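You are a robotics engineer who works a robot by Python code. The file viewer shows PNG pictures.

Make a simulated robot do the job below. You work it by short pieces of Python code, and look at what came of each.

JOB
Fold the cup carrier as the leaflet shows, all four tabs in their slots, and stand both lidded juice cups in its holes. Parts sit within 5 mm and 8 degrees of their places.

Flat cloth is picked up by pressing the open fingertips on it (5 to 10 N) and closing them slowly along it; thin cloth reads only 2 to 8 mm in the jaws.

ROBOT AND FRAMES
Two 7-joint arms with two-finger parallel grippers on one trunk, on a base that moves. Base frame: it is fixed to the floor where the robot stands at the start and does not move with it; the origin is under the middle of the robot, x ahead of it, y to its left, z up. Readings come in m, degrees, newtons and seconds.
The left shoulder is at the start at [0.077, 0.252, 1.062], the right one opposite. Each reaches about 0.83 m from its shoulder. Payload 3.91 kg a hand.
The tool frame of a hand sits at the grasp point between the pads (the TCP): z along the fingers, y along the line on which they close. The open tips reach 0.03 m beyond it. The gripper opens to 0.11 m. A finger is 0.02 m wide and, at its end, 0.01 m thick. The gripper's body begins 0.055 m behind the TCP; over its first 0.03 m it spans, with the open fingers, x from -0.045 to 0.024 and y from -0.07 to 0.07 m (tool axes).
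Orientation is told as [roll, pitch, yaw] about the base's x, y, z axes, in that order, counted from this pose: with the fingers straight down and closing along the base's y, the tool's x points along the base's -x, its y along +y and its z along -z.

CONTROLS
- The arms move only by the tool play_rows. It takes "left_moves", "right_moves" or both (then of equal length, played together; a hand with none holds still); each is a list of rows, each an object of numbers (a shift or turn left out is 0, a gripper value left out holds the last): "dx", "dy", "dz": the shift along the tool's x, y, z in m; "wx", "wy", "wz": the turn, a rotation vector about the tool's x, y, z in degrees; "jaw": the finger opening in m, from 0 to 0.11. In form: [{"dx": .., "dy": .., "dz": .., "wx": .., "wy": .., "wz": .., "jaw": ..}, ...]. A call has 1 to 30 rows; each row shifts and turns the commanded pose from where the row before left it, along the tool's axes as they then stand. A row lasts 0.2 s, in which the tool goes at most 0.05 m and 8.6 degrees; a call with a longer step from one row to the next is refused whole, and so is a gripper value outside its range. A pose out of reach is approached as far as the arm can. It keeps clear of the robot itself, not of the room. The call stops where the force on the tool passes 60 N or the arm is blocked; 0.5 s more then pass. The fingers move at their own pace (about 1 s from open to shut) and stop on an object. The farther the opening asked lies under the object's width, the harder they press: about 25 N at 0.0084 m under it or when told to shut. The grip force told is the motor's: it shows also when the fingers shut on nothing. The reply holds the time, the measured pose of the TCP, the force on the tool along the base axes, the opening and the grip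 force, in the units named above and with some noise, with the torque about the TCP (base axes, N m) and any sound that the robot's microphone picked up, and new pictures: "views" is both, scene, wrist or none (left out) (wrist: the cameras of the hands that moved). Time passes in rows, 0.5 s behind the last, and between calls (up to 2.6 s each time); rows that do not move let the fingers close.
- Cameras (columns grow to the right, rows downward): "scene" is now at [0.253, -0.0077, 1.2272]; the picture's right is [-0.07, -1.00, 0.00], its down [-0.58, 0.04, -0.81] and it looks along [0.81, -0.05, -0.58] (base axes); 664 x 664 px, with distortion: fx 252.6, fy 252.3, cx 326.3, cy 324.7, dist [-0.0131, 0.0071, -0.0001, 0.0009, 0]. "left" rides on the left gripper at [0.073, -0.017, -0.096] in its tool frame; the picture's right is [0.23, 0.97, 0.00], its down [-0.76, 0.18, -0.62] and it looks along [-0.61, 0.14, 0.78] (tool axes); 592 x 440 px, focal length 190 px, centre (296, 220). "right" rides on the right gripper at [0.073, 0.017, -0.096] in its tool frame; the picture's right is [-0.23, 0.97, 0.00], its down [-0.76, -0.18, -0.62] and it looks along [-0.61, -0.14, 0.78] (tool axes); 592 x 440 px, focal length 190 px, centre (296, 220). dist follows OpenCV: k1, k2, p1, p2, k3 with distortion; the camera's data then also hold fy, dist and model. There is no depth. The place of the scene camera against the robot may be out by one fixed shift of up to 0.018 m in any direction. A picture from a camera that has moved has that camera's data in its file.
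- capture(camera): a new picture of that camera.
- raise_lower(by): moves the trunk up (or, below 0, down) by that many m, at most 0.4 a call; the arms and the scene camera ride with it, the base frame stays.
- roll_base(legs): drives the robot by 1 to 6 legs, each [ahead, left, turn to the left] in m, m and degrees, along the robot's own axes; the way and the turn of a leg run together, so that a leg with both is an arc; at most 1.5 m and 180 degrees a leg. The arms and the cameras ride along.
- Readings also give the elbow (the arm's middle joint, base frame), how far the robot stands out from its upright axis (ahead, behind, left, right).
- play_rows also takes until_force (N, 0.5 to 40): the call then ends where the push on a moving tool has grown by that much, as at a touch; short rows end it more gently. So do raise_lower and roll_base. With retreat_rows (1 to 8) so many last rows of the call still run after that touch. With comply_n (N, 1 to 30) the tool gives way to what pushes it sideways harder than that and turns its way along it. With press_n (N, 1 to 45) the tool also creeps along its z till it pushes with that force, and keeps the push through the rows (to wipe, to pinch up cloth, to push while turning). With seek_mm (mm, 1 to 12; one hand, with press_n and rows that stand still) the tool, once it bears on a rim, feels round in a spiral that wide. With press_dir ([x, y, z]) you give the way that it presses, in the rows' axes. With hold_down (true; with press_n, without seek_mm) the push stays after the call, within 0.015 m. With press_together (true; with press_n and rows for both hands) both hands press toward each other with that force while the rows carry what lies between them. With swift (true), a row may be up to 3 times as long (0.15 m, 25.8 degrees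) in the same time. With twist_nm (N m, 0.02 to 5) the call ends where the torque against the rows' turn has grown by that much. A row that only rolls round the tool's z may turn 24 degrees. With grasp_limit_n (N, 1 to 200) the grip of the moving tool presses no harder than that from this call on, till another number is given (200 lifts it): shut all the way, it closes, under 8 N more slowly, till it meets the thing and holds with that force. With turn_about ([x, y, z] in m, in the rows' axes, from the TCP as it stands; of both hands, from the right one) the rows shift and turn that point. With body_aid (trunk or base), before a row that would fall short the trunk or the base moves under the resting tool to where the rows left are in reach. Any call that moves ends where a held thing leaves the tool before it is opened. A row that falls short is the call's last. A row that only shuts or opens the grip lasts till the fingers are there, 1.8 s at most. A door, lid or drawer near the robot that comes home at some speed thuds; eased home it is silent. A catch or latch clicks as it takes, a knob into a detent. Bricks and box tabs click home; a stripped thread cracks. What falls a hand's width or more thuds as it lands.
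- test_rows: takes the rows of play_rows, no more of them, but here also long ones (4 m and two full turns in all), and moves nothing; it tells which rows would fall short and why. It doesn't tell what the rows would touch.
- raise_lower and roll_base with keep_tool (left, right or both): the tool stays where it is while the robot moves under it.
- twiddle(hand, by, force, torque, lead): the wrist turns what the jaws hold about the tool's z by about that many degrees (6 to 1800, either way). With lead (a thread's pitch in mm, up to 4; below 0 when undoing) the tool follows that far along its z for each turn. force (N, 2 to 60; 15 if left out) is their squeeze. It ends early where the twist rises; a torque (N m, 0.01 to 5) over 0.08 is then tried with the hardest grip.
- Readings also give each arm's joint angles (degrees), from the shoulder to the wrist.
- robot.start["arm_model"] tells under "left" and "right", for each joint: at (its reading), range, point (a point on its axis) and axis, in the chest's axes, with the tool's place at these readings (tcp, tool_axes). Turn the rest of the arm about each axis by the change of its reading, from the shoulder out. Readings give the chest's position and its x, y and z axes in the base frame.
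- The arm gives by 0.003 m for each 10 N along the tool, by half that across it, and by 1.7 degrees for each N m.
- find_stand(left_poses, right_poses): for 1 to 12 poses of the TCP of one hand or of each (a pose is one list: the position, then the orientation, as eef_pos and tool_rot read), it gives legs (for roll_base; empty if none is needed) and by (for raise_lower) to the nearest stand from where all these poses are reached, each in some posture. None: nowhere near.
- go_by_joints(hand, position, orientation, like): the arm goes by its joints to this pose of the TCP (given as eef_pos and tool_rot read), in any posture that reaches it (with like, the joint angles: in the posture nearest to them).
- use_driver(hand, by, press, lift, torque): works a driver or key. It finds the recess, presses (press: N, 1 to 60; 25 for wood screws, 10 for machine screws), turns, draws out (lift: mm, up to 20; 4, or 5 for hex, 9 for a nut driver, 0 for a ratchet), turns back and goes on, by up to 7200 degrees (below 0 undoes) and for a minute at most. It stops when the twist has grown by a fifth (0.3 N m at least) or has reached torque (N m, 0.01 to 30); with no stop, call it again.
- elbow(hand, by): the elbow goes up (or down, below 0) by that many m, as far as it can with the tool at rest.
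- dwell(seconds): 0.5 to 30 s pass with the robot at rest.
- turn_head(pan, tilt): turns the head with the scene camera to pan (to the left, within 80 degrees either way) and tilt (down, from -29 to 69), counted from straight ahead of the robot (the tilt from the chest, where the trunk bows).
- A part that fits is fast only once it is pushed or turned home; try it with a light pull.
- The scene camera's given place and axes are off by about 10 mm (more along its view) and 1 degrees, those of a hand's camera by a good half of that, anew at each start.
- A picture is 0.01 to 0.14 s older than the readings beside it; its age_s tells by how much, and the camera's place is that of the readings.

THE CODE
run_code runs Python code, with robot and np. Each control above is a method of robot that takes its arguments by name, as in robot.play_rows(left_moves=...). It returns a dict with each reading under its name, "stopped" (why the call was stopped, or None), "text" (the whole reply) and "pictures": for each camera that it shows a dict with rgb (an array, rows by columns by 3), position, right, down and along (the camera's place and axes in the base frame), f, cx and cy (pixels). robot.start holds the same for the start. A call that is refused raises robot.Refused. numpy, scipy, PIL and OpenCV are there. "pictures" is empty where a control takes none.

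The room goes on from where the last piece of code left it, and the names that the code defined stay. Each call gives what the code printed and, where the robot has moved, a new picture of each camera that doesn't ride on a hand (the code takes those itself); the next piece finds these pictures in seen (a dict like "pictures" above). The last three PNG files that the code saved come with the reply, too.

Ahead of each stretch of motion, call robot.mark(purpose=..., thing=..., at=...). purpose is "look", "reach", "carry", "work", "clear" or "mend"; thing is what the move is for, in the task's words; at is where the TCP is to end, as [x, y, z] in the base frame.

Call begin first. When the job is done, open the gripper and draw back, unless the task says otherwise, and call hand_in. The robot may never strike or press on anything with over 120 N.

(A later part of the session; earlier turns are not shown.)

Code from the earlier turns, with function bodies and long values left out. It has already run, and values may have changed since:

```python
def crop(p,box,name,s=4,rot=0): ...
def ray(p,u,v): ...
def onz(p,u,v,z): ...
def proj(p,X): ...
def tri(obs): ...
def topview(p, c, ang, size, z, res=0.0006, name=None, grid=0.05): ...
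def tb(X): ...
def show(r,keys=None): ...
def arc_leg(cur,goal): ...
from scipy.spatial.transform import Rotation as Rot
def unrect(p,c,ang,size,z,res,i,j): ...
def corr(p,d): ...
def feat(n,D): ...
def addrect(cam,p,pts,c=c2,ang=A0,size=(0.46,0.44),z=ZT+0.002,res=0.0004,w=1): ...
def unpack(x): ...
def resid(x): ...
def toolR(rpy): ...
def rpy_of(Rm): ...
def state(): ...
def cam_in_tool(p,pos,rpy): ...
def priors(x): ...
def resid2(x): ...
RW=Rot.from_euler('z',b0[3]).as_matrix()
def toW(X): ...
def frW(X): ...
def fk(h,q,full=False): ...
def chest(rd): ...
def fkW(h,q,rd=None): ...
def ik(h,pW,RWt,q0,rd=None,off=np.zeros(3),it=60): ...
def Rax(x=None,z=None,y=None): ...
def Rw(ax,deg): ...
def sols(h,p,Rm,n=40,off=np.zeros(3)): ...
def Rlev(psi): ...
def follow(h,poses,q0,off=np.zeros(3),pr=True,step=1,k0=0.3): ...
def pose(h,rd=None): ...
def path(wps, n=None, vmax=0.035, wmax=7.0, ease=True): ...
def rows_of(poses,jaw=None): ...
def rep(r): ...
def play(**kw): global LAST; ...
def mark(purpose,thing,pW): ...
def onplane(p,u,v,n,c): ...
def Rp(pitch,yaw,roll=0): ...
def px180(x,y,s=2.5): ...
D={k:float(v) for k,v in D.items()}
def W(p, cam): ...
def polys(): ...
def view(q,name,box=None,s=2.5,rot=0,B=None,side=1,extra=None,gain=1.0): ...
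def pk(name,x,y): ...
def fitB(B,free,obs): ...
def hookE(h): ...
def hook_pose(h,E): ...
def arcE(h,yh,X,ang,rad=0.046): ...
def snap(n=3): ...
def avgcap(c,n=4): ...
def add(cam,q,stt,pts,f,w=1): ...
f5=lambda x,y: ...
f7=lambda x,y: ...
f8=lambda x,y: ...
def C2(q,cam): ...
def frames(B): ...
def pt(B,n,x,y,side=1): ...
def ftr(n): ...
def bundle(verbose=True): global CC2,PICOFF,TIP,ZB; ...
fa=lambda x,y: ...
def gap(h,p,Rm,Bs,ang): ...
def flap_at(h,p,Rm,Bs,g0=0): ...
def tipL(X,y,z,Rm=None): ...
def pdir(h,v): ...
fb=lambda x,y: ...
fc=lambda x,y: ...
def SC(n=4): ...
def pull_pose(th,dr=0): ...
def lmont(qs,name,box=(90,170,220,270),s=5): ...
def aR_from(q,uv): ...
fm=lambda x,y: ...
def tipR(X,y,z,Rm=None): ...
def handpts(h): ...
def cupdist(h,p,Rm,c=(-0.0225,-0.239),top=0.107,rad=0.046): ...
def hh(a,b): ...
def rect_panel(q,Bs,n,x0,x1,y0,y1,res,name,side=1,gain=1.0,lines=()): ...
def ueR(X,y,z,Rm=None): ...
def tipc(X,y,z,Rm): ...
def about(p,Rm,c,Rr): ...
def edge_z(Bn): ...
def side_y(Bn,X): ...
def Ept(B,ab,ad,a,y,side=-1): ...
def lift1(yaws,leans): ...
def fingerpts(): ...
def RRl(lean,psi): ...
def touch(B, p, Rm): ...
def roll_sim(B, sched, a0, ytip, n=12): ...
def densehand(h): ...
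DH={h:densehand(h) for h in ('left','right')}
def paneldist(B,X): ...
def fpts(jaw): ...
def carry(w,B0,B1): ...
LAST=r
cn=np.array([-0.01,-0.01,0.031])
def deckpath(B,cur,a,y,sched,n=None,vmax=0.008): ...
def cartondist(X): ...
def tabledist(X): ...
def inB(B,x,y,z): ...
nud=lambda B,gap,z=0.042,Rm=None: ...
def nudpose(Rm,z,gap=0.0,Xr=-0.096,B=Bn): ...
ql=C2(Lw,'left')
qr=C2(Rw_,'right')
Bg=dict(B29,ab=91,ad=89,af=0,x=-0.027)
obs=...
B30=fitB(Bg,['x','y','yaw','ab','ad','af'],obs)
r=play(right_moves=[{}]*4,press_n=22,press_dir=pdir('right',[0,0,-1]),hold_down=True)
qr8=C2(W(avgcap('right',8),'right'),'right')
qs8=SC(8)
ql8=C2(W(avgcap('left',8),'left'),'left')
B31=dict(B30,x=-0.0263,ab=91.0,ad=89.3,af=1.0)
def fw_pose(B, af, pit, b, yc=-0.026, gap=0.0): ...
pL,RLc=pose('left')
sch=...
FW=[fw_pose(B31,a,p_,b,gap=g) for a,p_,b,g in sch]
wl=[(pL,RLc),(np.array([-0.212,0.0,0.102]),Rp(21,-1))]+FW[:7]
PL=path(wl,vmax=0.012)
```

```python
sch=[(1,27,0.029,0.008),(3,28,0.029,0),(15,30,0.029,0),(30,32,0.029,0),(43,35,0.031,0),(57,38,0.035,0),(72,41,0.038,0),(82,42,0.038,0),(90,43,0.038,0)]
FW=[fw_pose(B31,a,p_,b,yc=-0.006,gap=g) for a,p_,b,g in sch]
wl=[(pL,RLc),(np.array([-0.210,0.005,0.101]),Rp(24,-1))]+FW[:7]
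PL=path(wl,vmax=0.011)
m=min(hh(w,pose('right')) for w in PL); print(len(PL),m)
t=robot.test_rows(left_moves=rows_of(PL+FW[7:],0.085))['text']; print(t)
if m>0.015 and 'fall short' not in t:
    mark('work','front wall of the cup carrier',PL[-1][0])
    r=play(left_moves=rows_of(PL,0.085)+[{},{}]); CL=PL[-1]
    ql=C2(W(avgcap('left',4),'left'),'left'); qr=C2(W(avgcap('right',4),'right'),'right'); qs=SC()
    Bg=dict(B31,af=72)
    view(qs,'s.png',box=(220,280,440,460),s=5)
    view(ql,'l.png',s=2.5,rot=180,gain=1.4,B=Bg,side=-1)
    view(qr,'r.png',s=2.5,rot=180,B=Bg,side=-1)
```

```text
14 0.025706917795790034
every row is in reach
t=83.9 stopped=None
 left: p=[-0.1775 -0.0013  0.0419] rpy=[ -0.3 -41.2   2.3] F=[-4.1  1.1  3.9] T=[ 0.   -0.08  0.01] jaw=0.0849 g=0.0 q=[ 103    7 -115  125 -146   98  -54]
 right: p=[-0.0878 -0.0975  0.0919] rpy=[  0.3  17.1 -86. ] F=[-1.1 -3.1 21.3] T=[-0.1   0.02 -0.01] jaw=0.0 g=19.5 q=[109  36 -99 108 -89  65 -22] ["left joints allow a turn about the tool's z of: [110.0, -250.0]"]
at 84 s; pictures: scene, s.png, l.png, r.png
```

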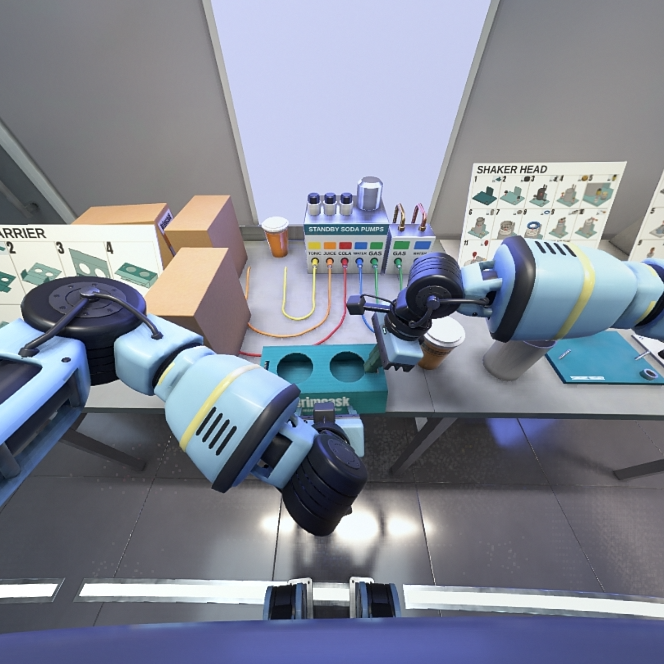

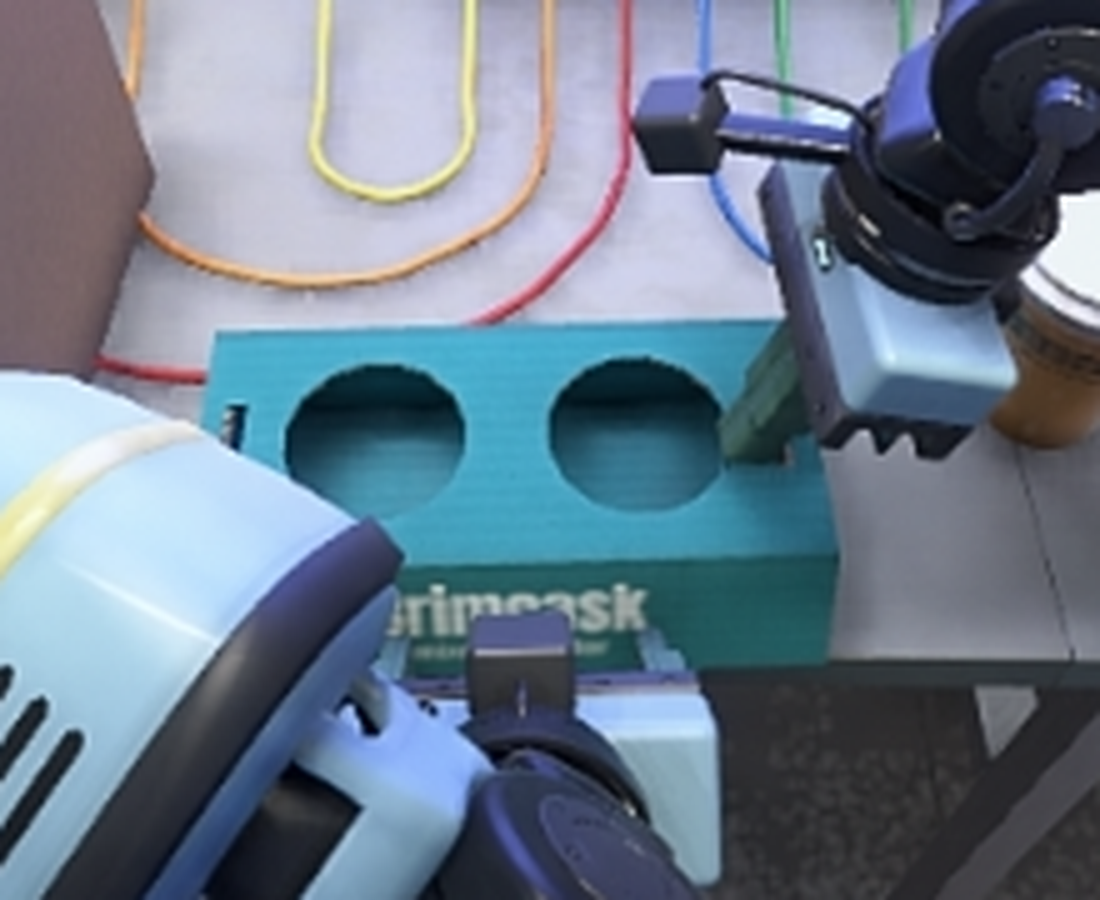

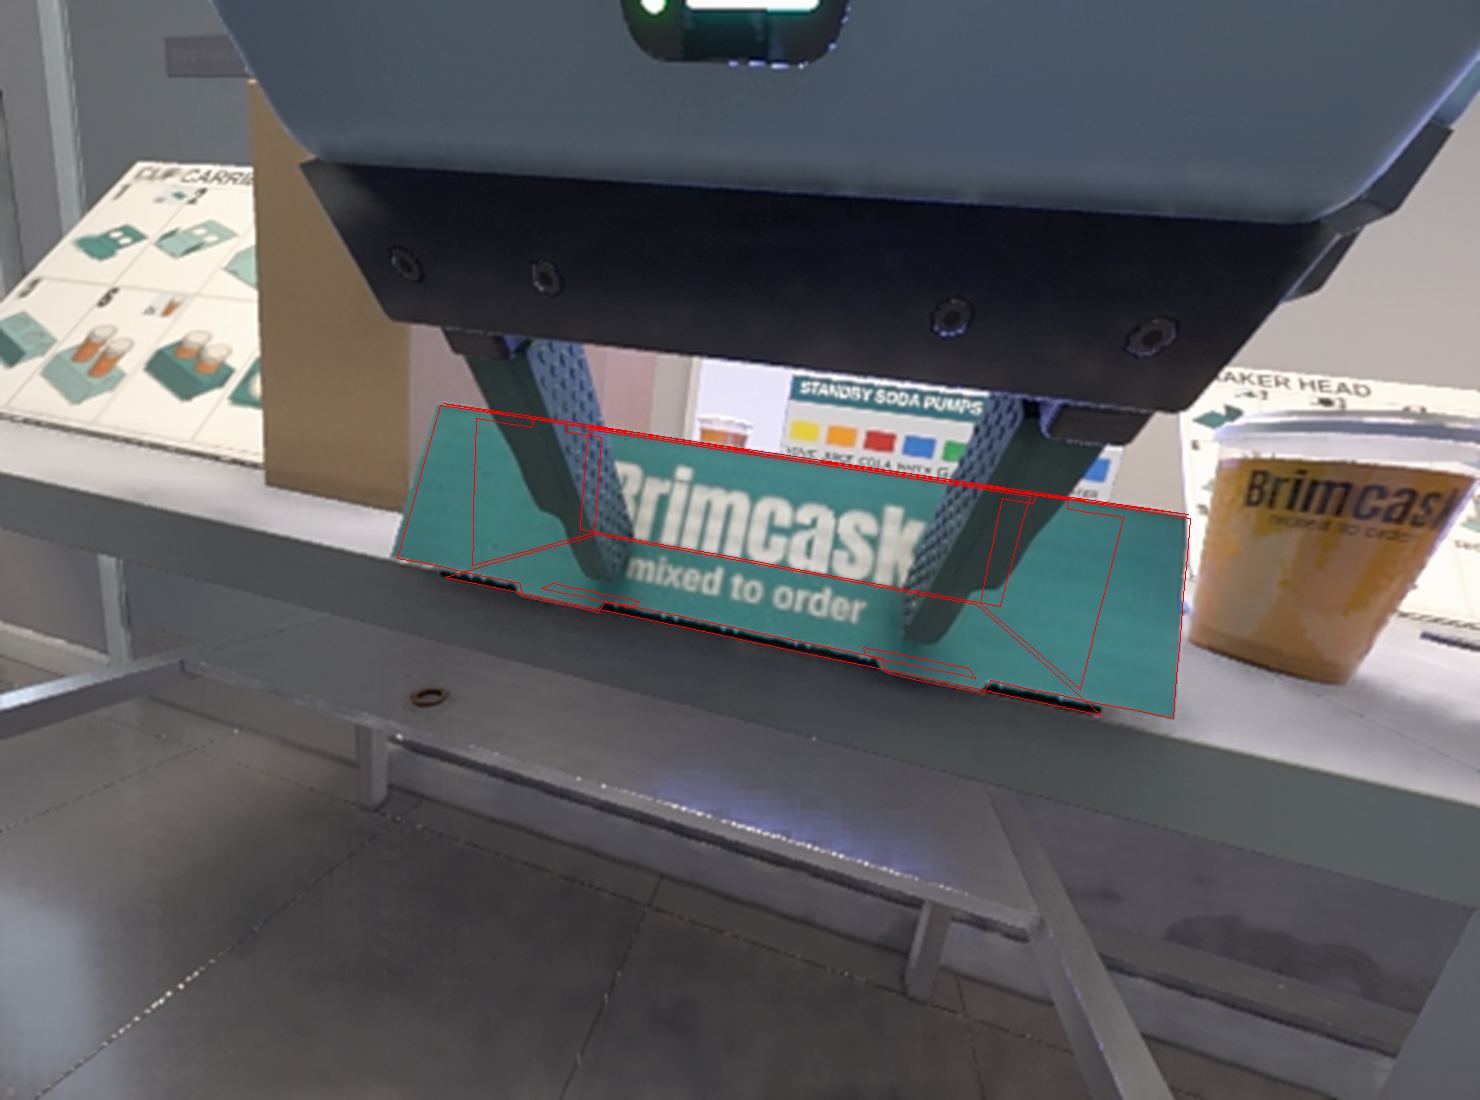

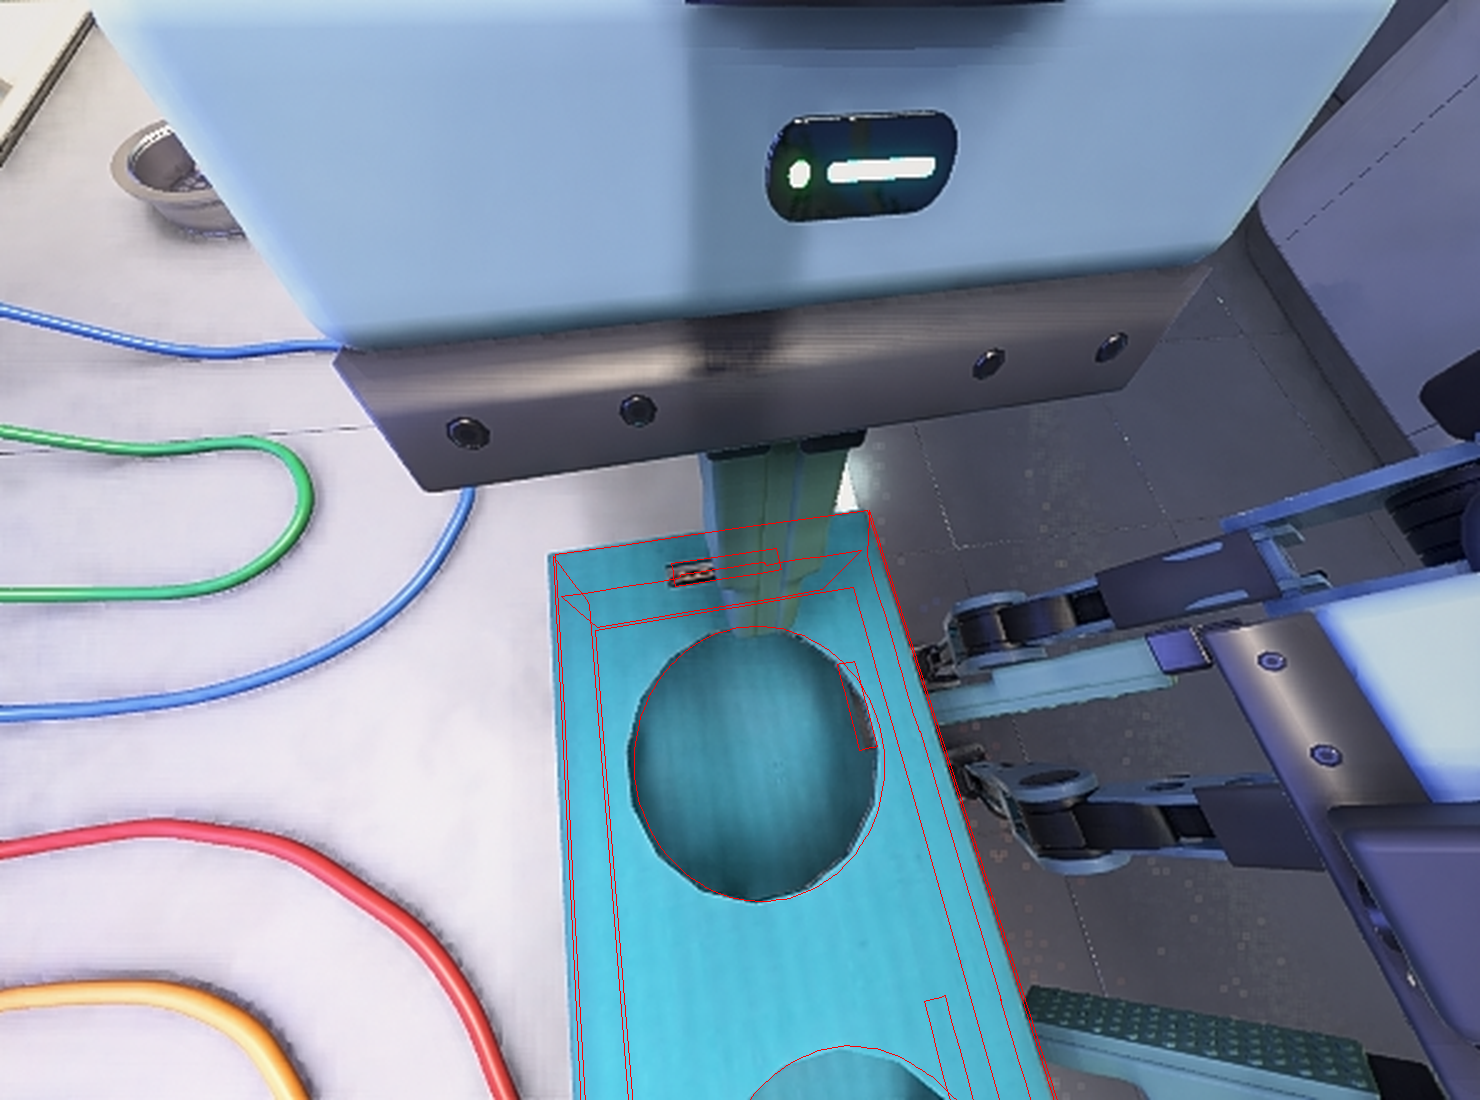

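```python
pL,RLc=pose('left'); ex=Rw('z',B31['yaw'])@np.array([1.,0,0])
end=(pL+0.016*ex+np.array([0,0,-0.002]),RLc)
PL=path([(pL,RLc),end],n=9,ease=False)
mark('work','front wall of the cup carrier, tabs into the base slots',end[0])
r=play(left_moves=rows_of(PL),until_force=6)
print([l for l in r['text'].split('\n') if 'press' in l or 'sound' in l or 'click' in l or 'stop' in l])
ql=C2(W(avgcap('left',6),'left'),'left'); qr=C2(W(avgcap('right',6),'right'),'right'); qs=SC()
Bg=dict(B31,af=88)
view(ql,'l.png',box=(100,130,460,300),s=4,rot=180,gain=1.5)
view(qr,'r.png',box=(170,70,400,260),s=5,rot=180,gain=1.5)
```

```text
t=85.7 stopped=stopped in row 6 (left hand): the force on the tool changed by as much as was asked; the commanded pose now lies on the row's line, as far along as the tool got
 left: p=[-0.1729 -0.0024  0.0419] rpy=[ -0.6 -40.9   2.2] F=[-3.8  1.   2.7] T=[-0.13 -0.04 -0.14] jaw=0.0845 g=0.1 q=[ 104    7 -115  124 -146   97  -54]
 right: p=[-0.0864 -0.0978  0.0903] rpy=[  0.4  17.2 -86.1] F=[ 1.9 -3.5 22.9] T=[-0.07  0.01 -0.07] jaw=0.0 g=19.9 q=[109  36 -99 108 -89  65 -22] ["left joints allow a turn about the tool's z of: [110.0, -250.0]", "stopped in row 6 (left hand): the force on the tool changed by as much as was asked; the commanded pose now lies on the row's line, as far along as the tool got"]
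['right_still pressing with: 22', "stopped in row 6 (left hand): the force on the tool changed by as much as was asked; the commanded pose now lies on the row's line, as far along as the tool got"]
at 86 s; pictures: scene, l.png, r.png
```

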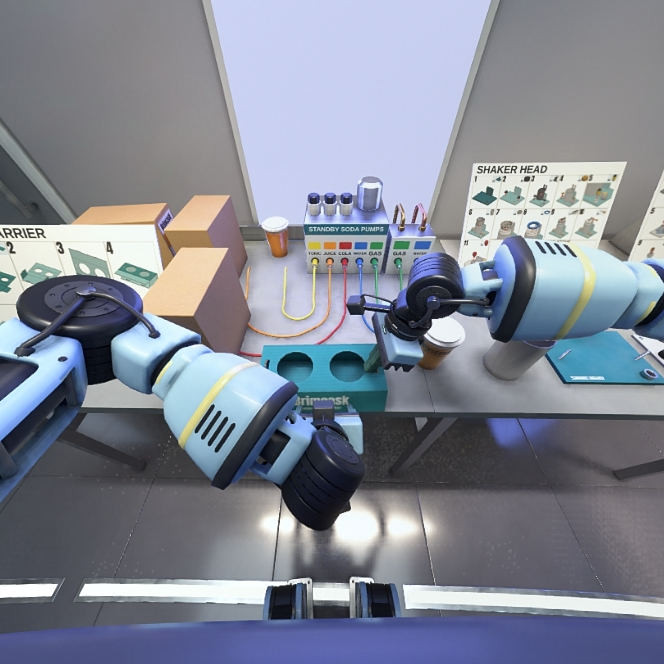

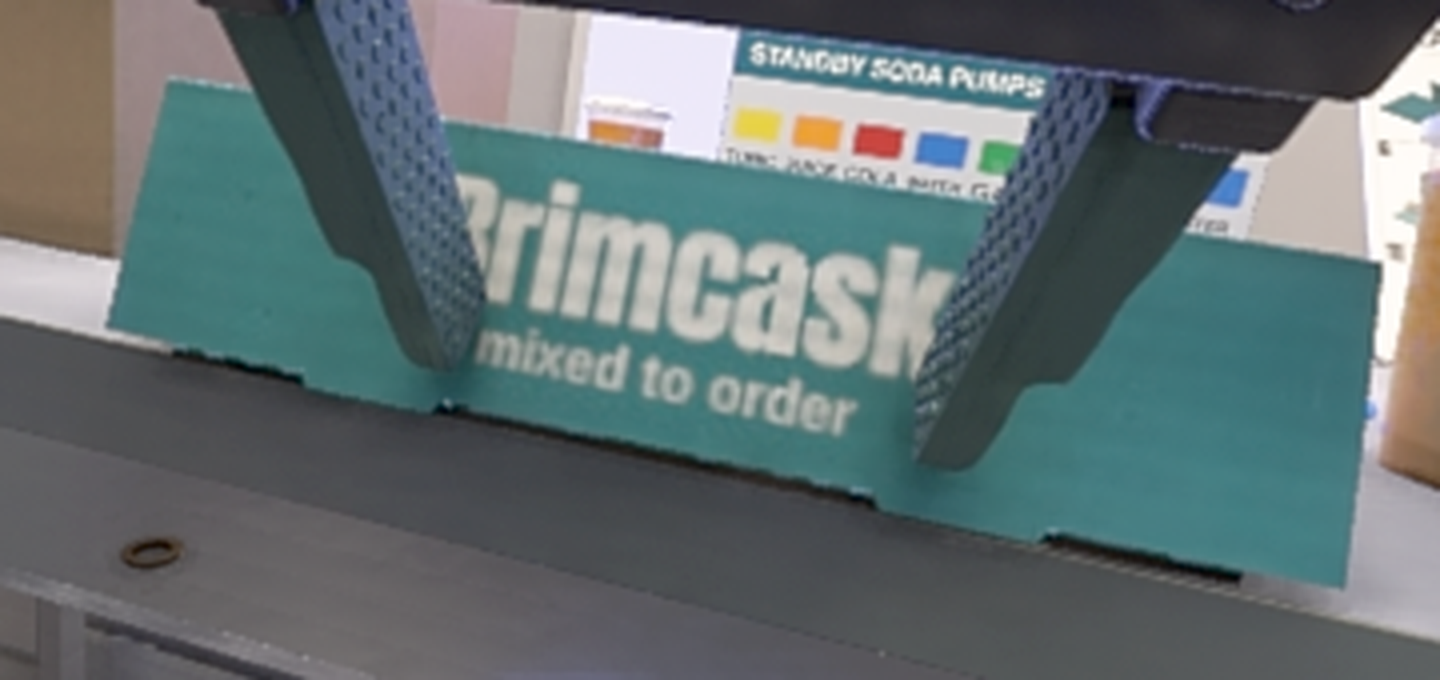

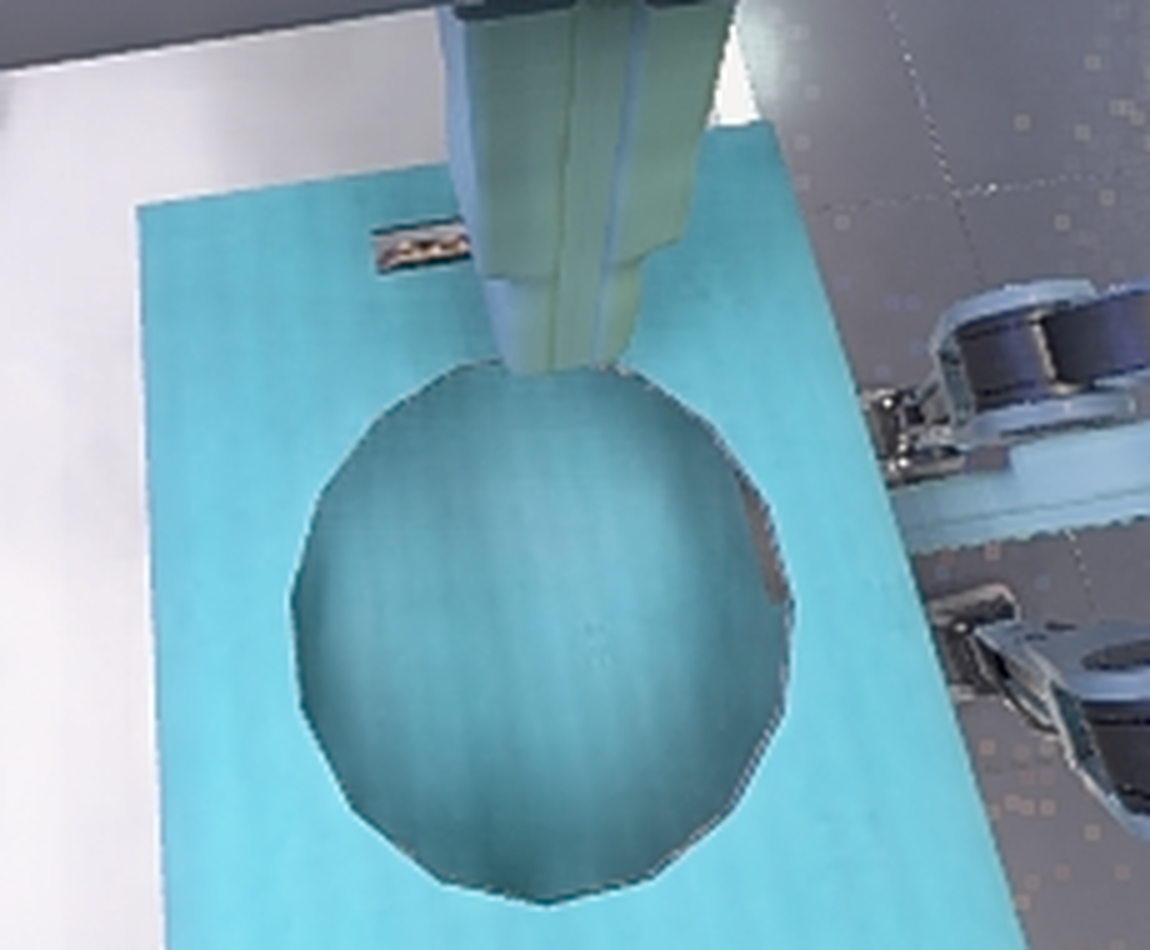

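```python
obs=[(qr,ftr('dfR-'),pk('r.png',772,121)),(qr,ftr('bdR-'),pk('r.png',137,207)),
     (ql,ftr('dfL-'),pk('l.png',168,78)),(ql,ftr('dfR-'),pk('l.png',1381,265)),(ql,ftr('farL-'),pk('l.png',107,327)),(ql,ftr('farR-'),pk('l.png',1344,587)),
     (ql,ftr('FR-'),pk('l.png',1241,583)),(ql,ftr('FL-'),pk('l.png',170,358))]
B32=fitB(dict(B31,af=76,ab=90,ad=91),['x','y','yaw','ab','ad','af'],obs)
print(touch(B32,*pose('right')))
print('crease',pt(B32,'front',0,0,0).round(4),'tab tip',pt(B32,'front',D['Lf']+0.0047,-0.06,1).round(4),'base edge',pt(B32,'base',-D['d'],-0.06,1).round(4))
pL,RLc=pose('left'); o,F=frames(B32)['front']
for s_ in (1,-1): print('tip on wall',(F.T@(pL+RLc@np.array([-0.01,s_*0.047,0.031])-o)).round(4))
view(ql,'l.png',box=(110,135,260,225),s=9,rot=180,gain=1.8,B=B32,side=-1)
view(ql,'l2.png',box=(310,175,450,245),s=9,rot=180,gain=1.8)
view(SC(8),'s.png',box=(250,345,290,395),s=16)
```

```text
res [-0.2  0.2 -0.4 -1.5 -0.8 -0.1 -0.   1.   0.2 -1.1  0.1 -0.2  0.3 -1.  -0.9 -1.1]
{'x': -0.0265, 'y': 0.0093, 'yaw': 1.9017, 'aL': 88.7, 'aR': 92.4838, 'ab': 90.4718, 'ad': 89.7647, 'af': 74.4791, 'z': -0.003, 'pitch': 0, 'roll': 0}
(np.float64(-0.0020472781357489156), np.int64(56), array([ 0.0727, -0.1058,  0.0009]))
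crease [-0.1366  0.0057  0.0584] tab tip [-0.1499 -0.0548 -0.0021] base edge [-0.1455 -0.0547 -0.0007]
tip on wall [0.0348 0.04   0.0005]
tip on wall [ 0.0342 -0.054   0.0002]
at 86 s; pictures: l.png, l2.png, s.png
```

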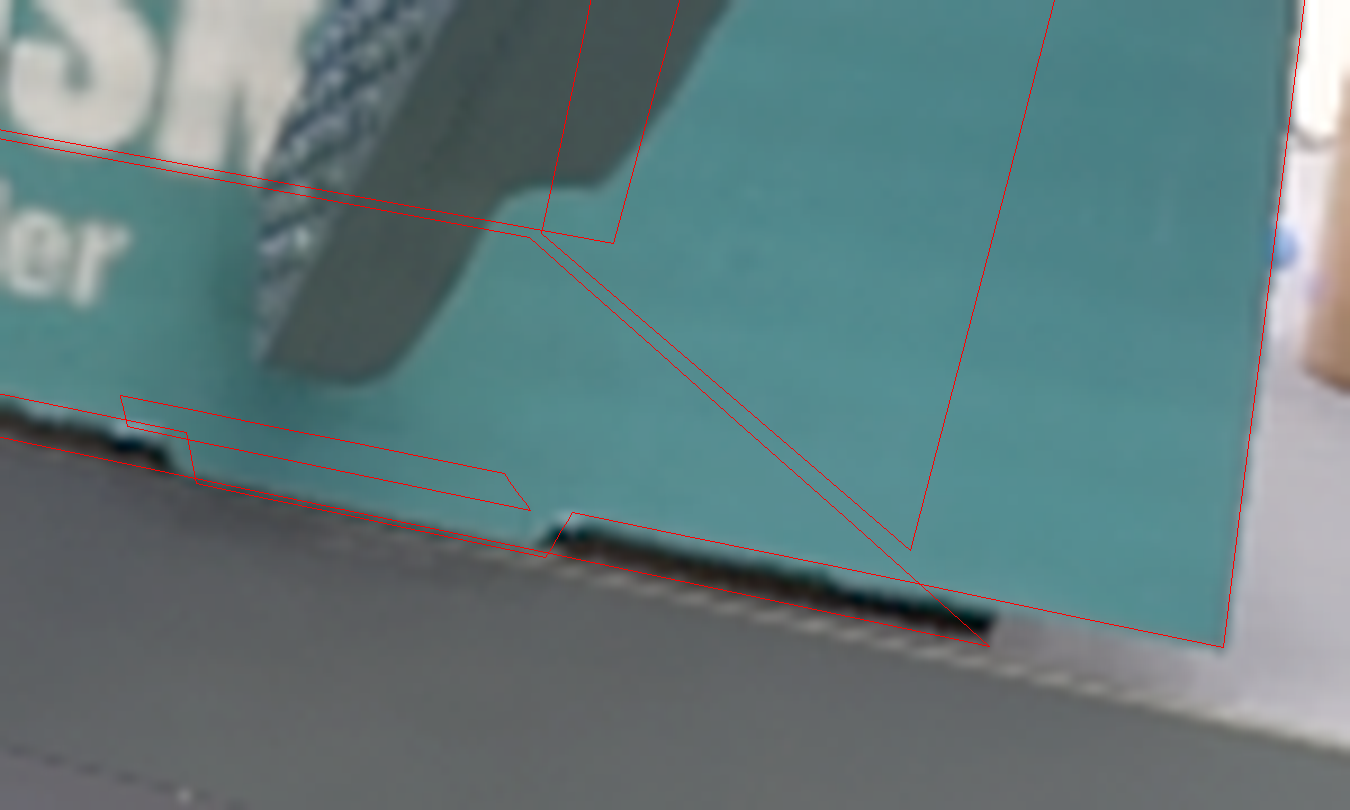

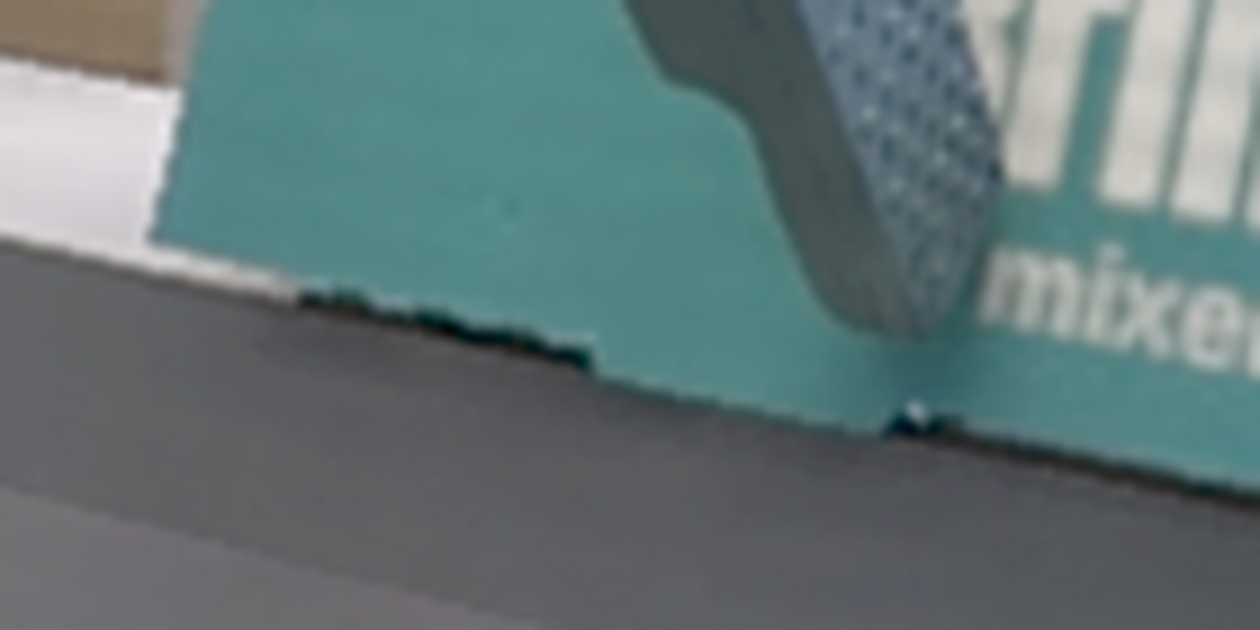

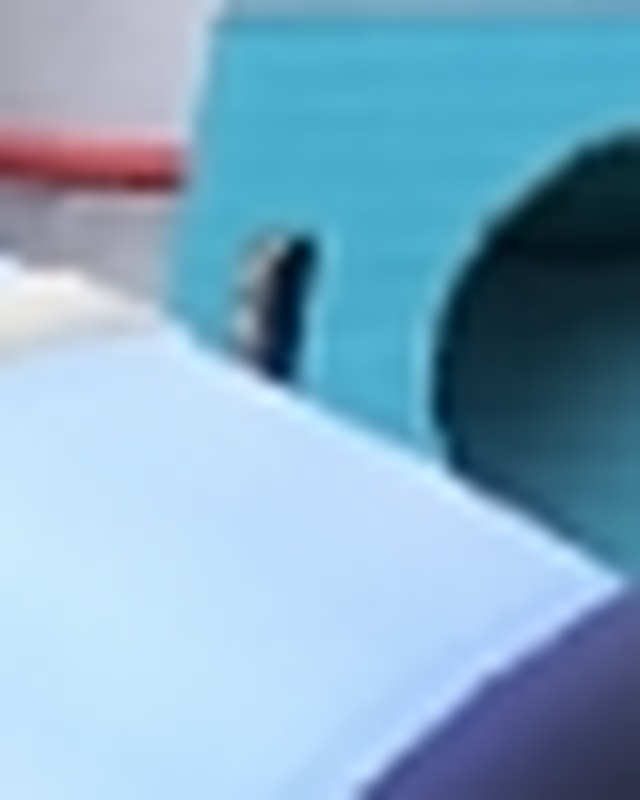

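```python
pL,RLc=pose('left'); Rb=Rw('z',B32['yaw'])
end=(pL+Rb@np.array([-0.0004,-0.041,0.0]),Rp(41,B32['yaw']+0.3))
PL=path([(pL,RLc),end],n=5)
m=min(hh(w,pose('right')) for w in PL+[(end[0]+np.array([0.012,0,0.009]),end[1])]); print(m)
t=robot.test_rows(left_moves=rows_of(PL,0.11))['text']; print(t)
if m>0.015 and 'fall short' not in t:
    mark('work','front wall of the cup carrier',end[0])
    r=play(left_moves=rows_of(PL,0.11)); CL=PL[-1]
    mark('work','deck of the cup carrier, held lightly',pose('right')[0])
    r=play(right_moves=[{}]*4,press_n=8,press_dir=pdir('right',[0,0,-1]),hold_down=True)
    ql=C2(W(avgcap('left',6),'left'),'left'); qr=C2(W(avgcap('right',6),'right'),'right')
    view(ql,'l.png',box=(100,130,460,300),s=4,rot=180,gain=1.5,B=B32,side=-1)
    view(qr,'r.png',box=(170,70,400,260),s=5,rot=180,gain=1.5)
```

```text
0.01824966427080337
every row is in reach
t=87.2 stopped=None
 left: p=[-0.1719 -0.0417  0.0404] rpy=[  0.2 -40.9   2. ] F=[-3.1  1.8  0.3] T=[ 0.    0.05 -0.12] jaw=0.1096 g=0.0 q=[ 105   -1 -115  118 -142   96  -53]
 right: p=[-0.0861 -0.0979  0.0903] rpy=[  0.3  17.2 -86. ] F=[ 1.8 -2.1 22.1] T=[-0.11 -0.05  0.01] jaw=0.0 g=19.7 q=[109  36 -99 108 -89  65 -22] ["left joints allow a turn about the tool's z of: [90.0, -250.0]"]
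t=88.1 stopped=None
 left: p=[-0.1716 -0.0421  0.0407] rpy=[  0.6 -40.9   1.8] F=[-3.8  2.2  1. ] T=[-0.08  0.05 -0.17] jaw=0.1096 g=0.2 q=[ 105   -1 -115  117 -141   96  -53]
 right: p=[-0.086  -0.0977  0.0906] rpy=[  0.3  17.1 -86.2] F=[ 2.3 -1.   8.1] T=[ 0.   -0.03  0.04] jaw=0.0 g=19.3 q=[109  36 -99 108 -89  65 -22] ["right joints allow a turn about the tool's z of: [190.0, -150.0]"]
at 88 s; pictures: scene, l.png, r.png
```

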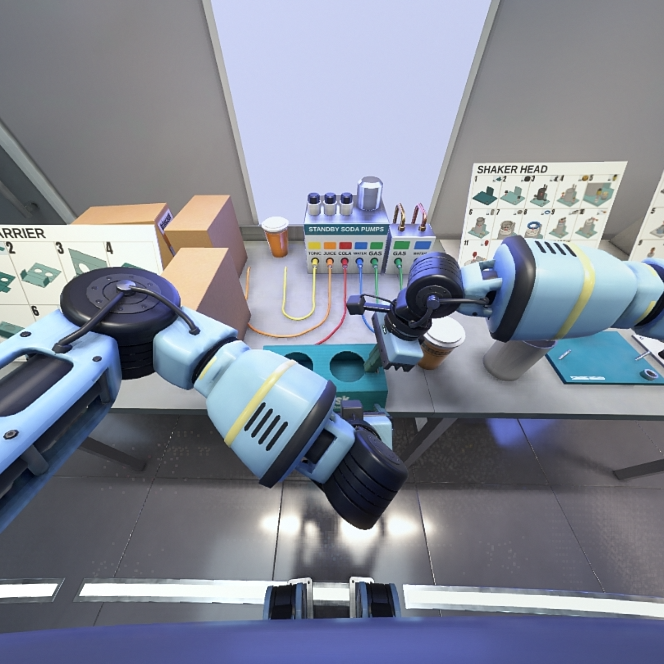

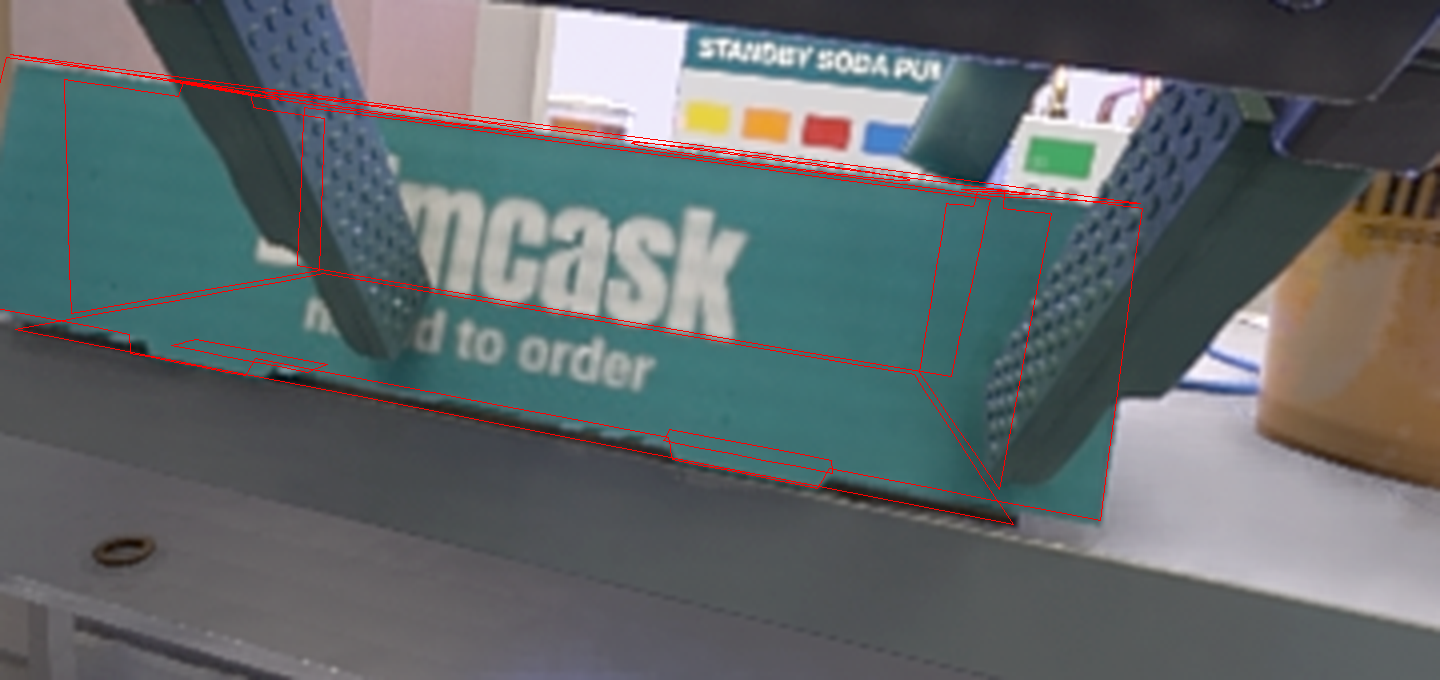

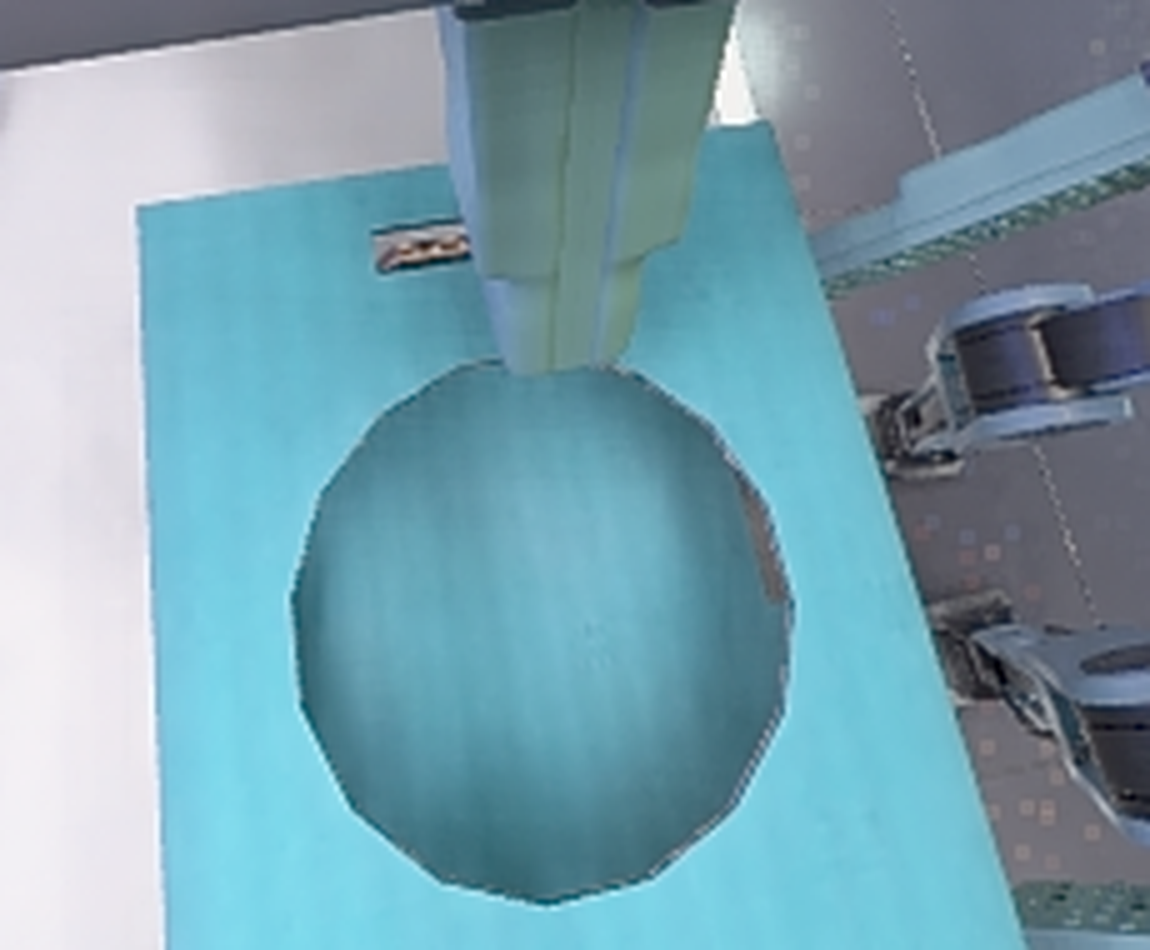

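```python
pR,RRc=pose('right'); pL,RLc=pose('left'); Rb=Rw('z',B32['yaw']); exb,eyb=Rb[:,0],Rb[:,1]
def Rtilt(t): return Rot.from_rotvec(np.radians(t)*eyb).as_matrix()@RRl(0,B32['yaw'])
c=pR+RRc@cn
R1=Rtilt(-3); p1=c-R1@cn+np.array([0,0,-0.0005])
PA=path([(pR,RRc),(p1,R1)],n=3,ease=False)
ws=np.linspace(0,0.094,6)[1:]
PB=[(p1+exb*0.021*(w/0.094)+np.array([0,0,w/2*np.sin(np.radians(3))]),R1) for w in ws]
PR=PA+PB
print([round(hh((pL,RLc),w),3) for w in PR],[round(float(cupdist('right',*w)[0]),3) for w in PR])
o,F=frames(B32)['deck']
for nm,v in [('front outer',(-0.01,-0.057,0.031)),('rear inner',(-0.01,0.047,0.031)),('rear inner2',(0.01,0.047,0.031))]: print(nm,(F.T@(PR[-1][0]+R1@np.array(v)-o)).round(4))
rr=rows_of(PR,[None]*3+list(ws))+[{},{}]
t=robot.test_rows(right_moves=rr)['text']; print(t)
if min(hh((pL,RLc),w) for w in PR)>0.01 and 'fall short' not in t:
    mark('reach','back wall of the cup carrier, as a backstop',PR[-1][0])
    r=play(right_moves=rr); CR=PR[-1]
    print(np.array(r['left_mean force'])@RW,np.array(r['right_mean force'])@RW)
    ql=C2(W(avgcap('left',6),'left'),'left'); qr=C2(W(avgcap('right',6),'right'),'right')
    view(ql,'l.png',box=(100,130,460,300),s=4,rot=180,gain=1.5,B=B32,side=-1)
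    view(qr,'r.png',s=2.5,rot=180,B=B32,side=-1)
```

```text
[np.float64(0.034), np.float64(0.031), np.float64(0.023), np.float64(0.018), np.float64(0.022), np.float64(0.025), np.float64(0.028), np.float64(0.031), np.float64(0.035)] [0.044, 0.054, 0.064, 0.074, 0.073, 0.072, 0.072, 0.071, 0.071]
front outer [ 0.0983 -0.1058  0.001 ]
rear inner [-0.0056 -0.1058 -0.004 ]
rear inner2 [-0.0056 -0.0858 -0.004 ]
every row is in reach
t=90.3 stopped=None
 left: p=[-0.1706 -0.043   0.0389] rpy=[  0.7 -41.    2. ] F=[-1.3 -0.5  0.4] T=[-0.01  0.04 -0.07] jaw=0.11 g=0.1 q=[ 105   -1 -115  117 -141   96  -53]
 right: p=[-0.071  -0.0863  0.0914] rpy=[  1.9  -0.2 -87.9] F=[-0.4  0.1  7.7] T=[-0.02  0.45  0.05] jaw=0.0938 g=0.4 q=[ 114   25 -103  101  -92   78  -14] ["right joints allow a turn about the tool's z of: [180.0, -150.0]"]
[-1.3206 -0.3264  0.05  ] [-0.9469 -0.7578  7.05  ]
at 90 s; pictures: scene, l.png, r.png
```

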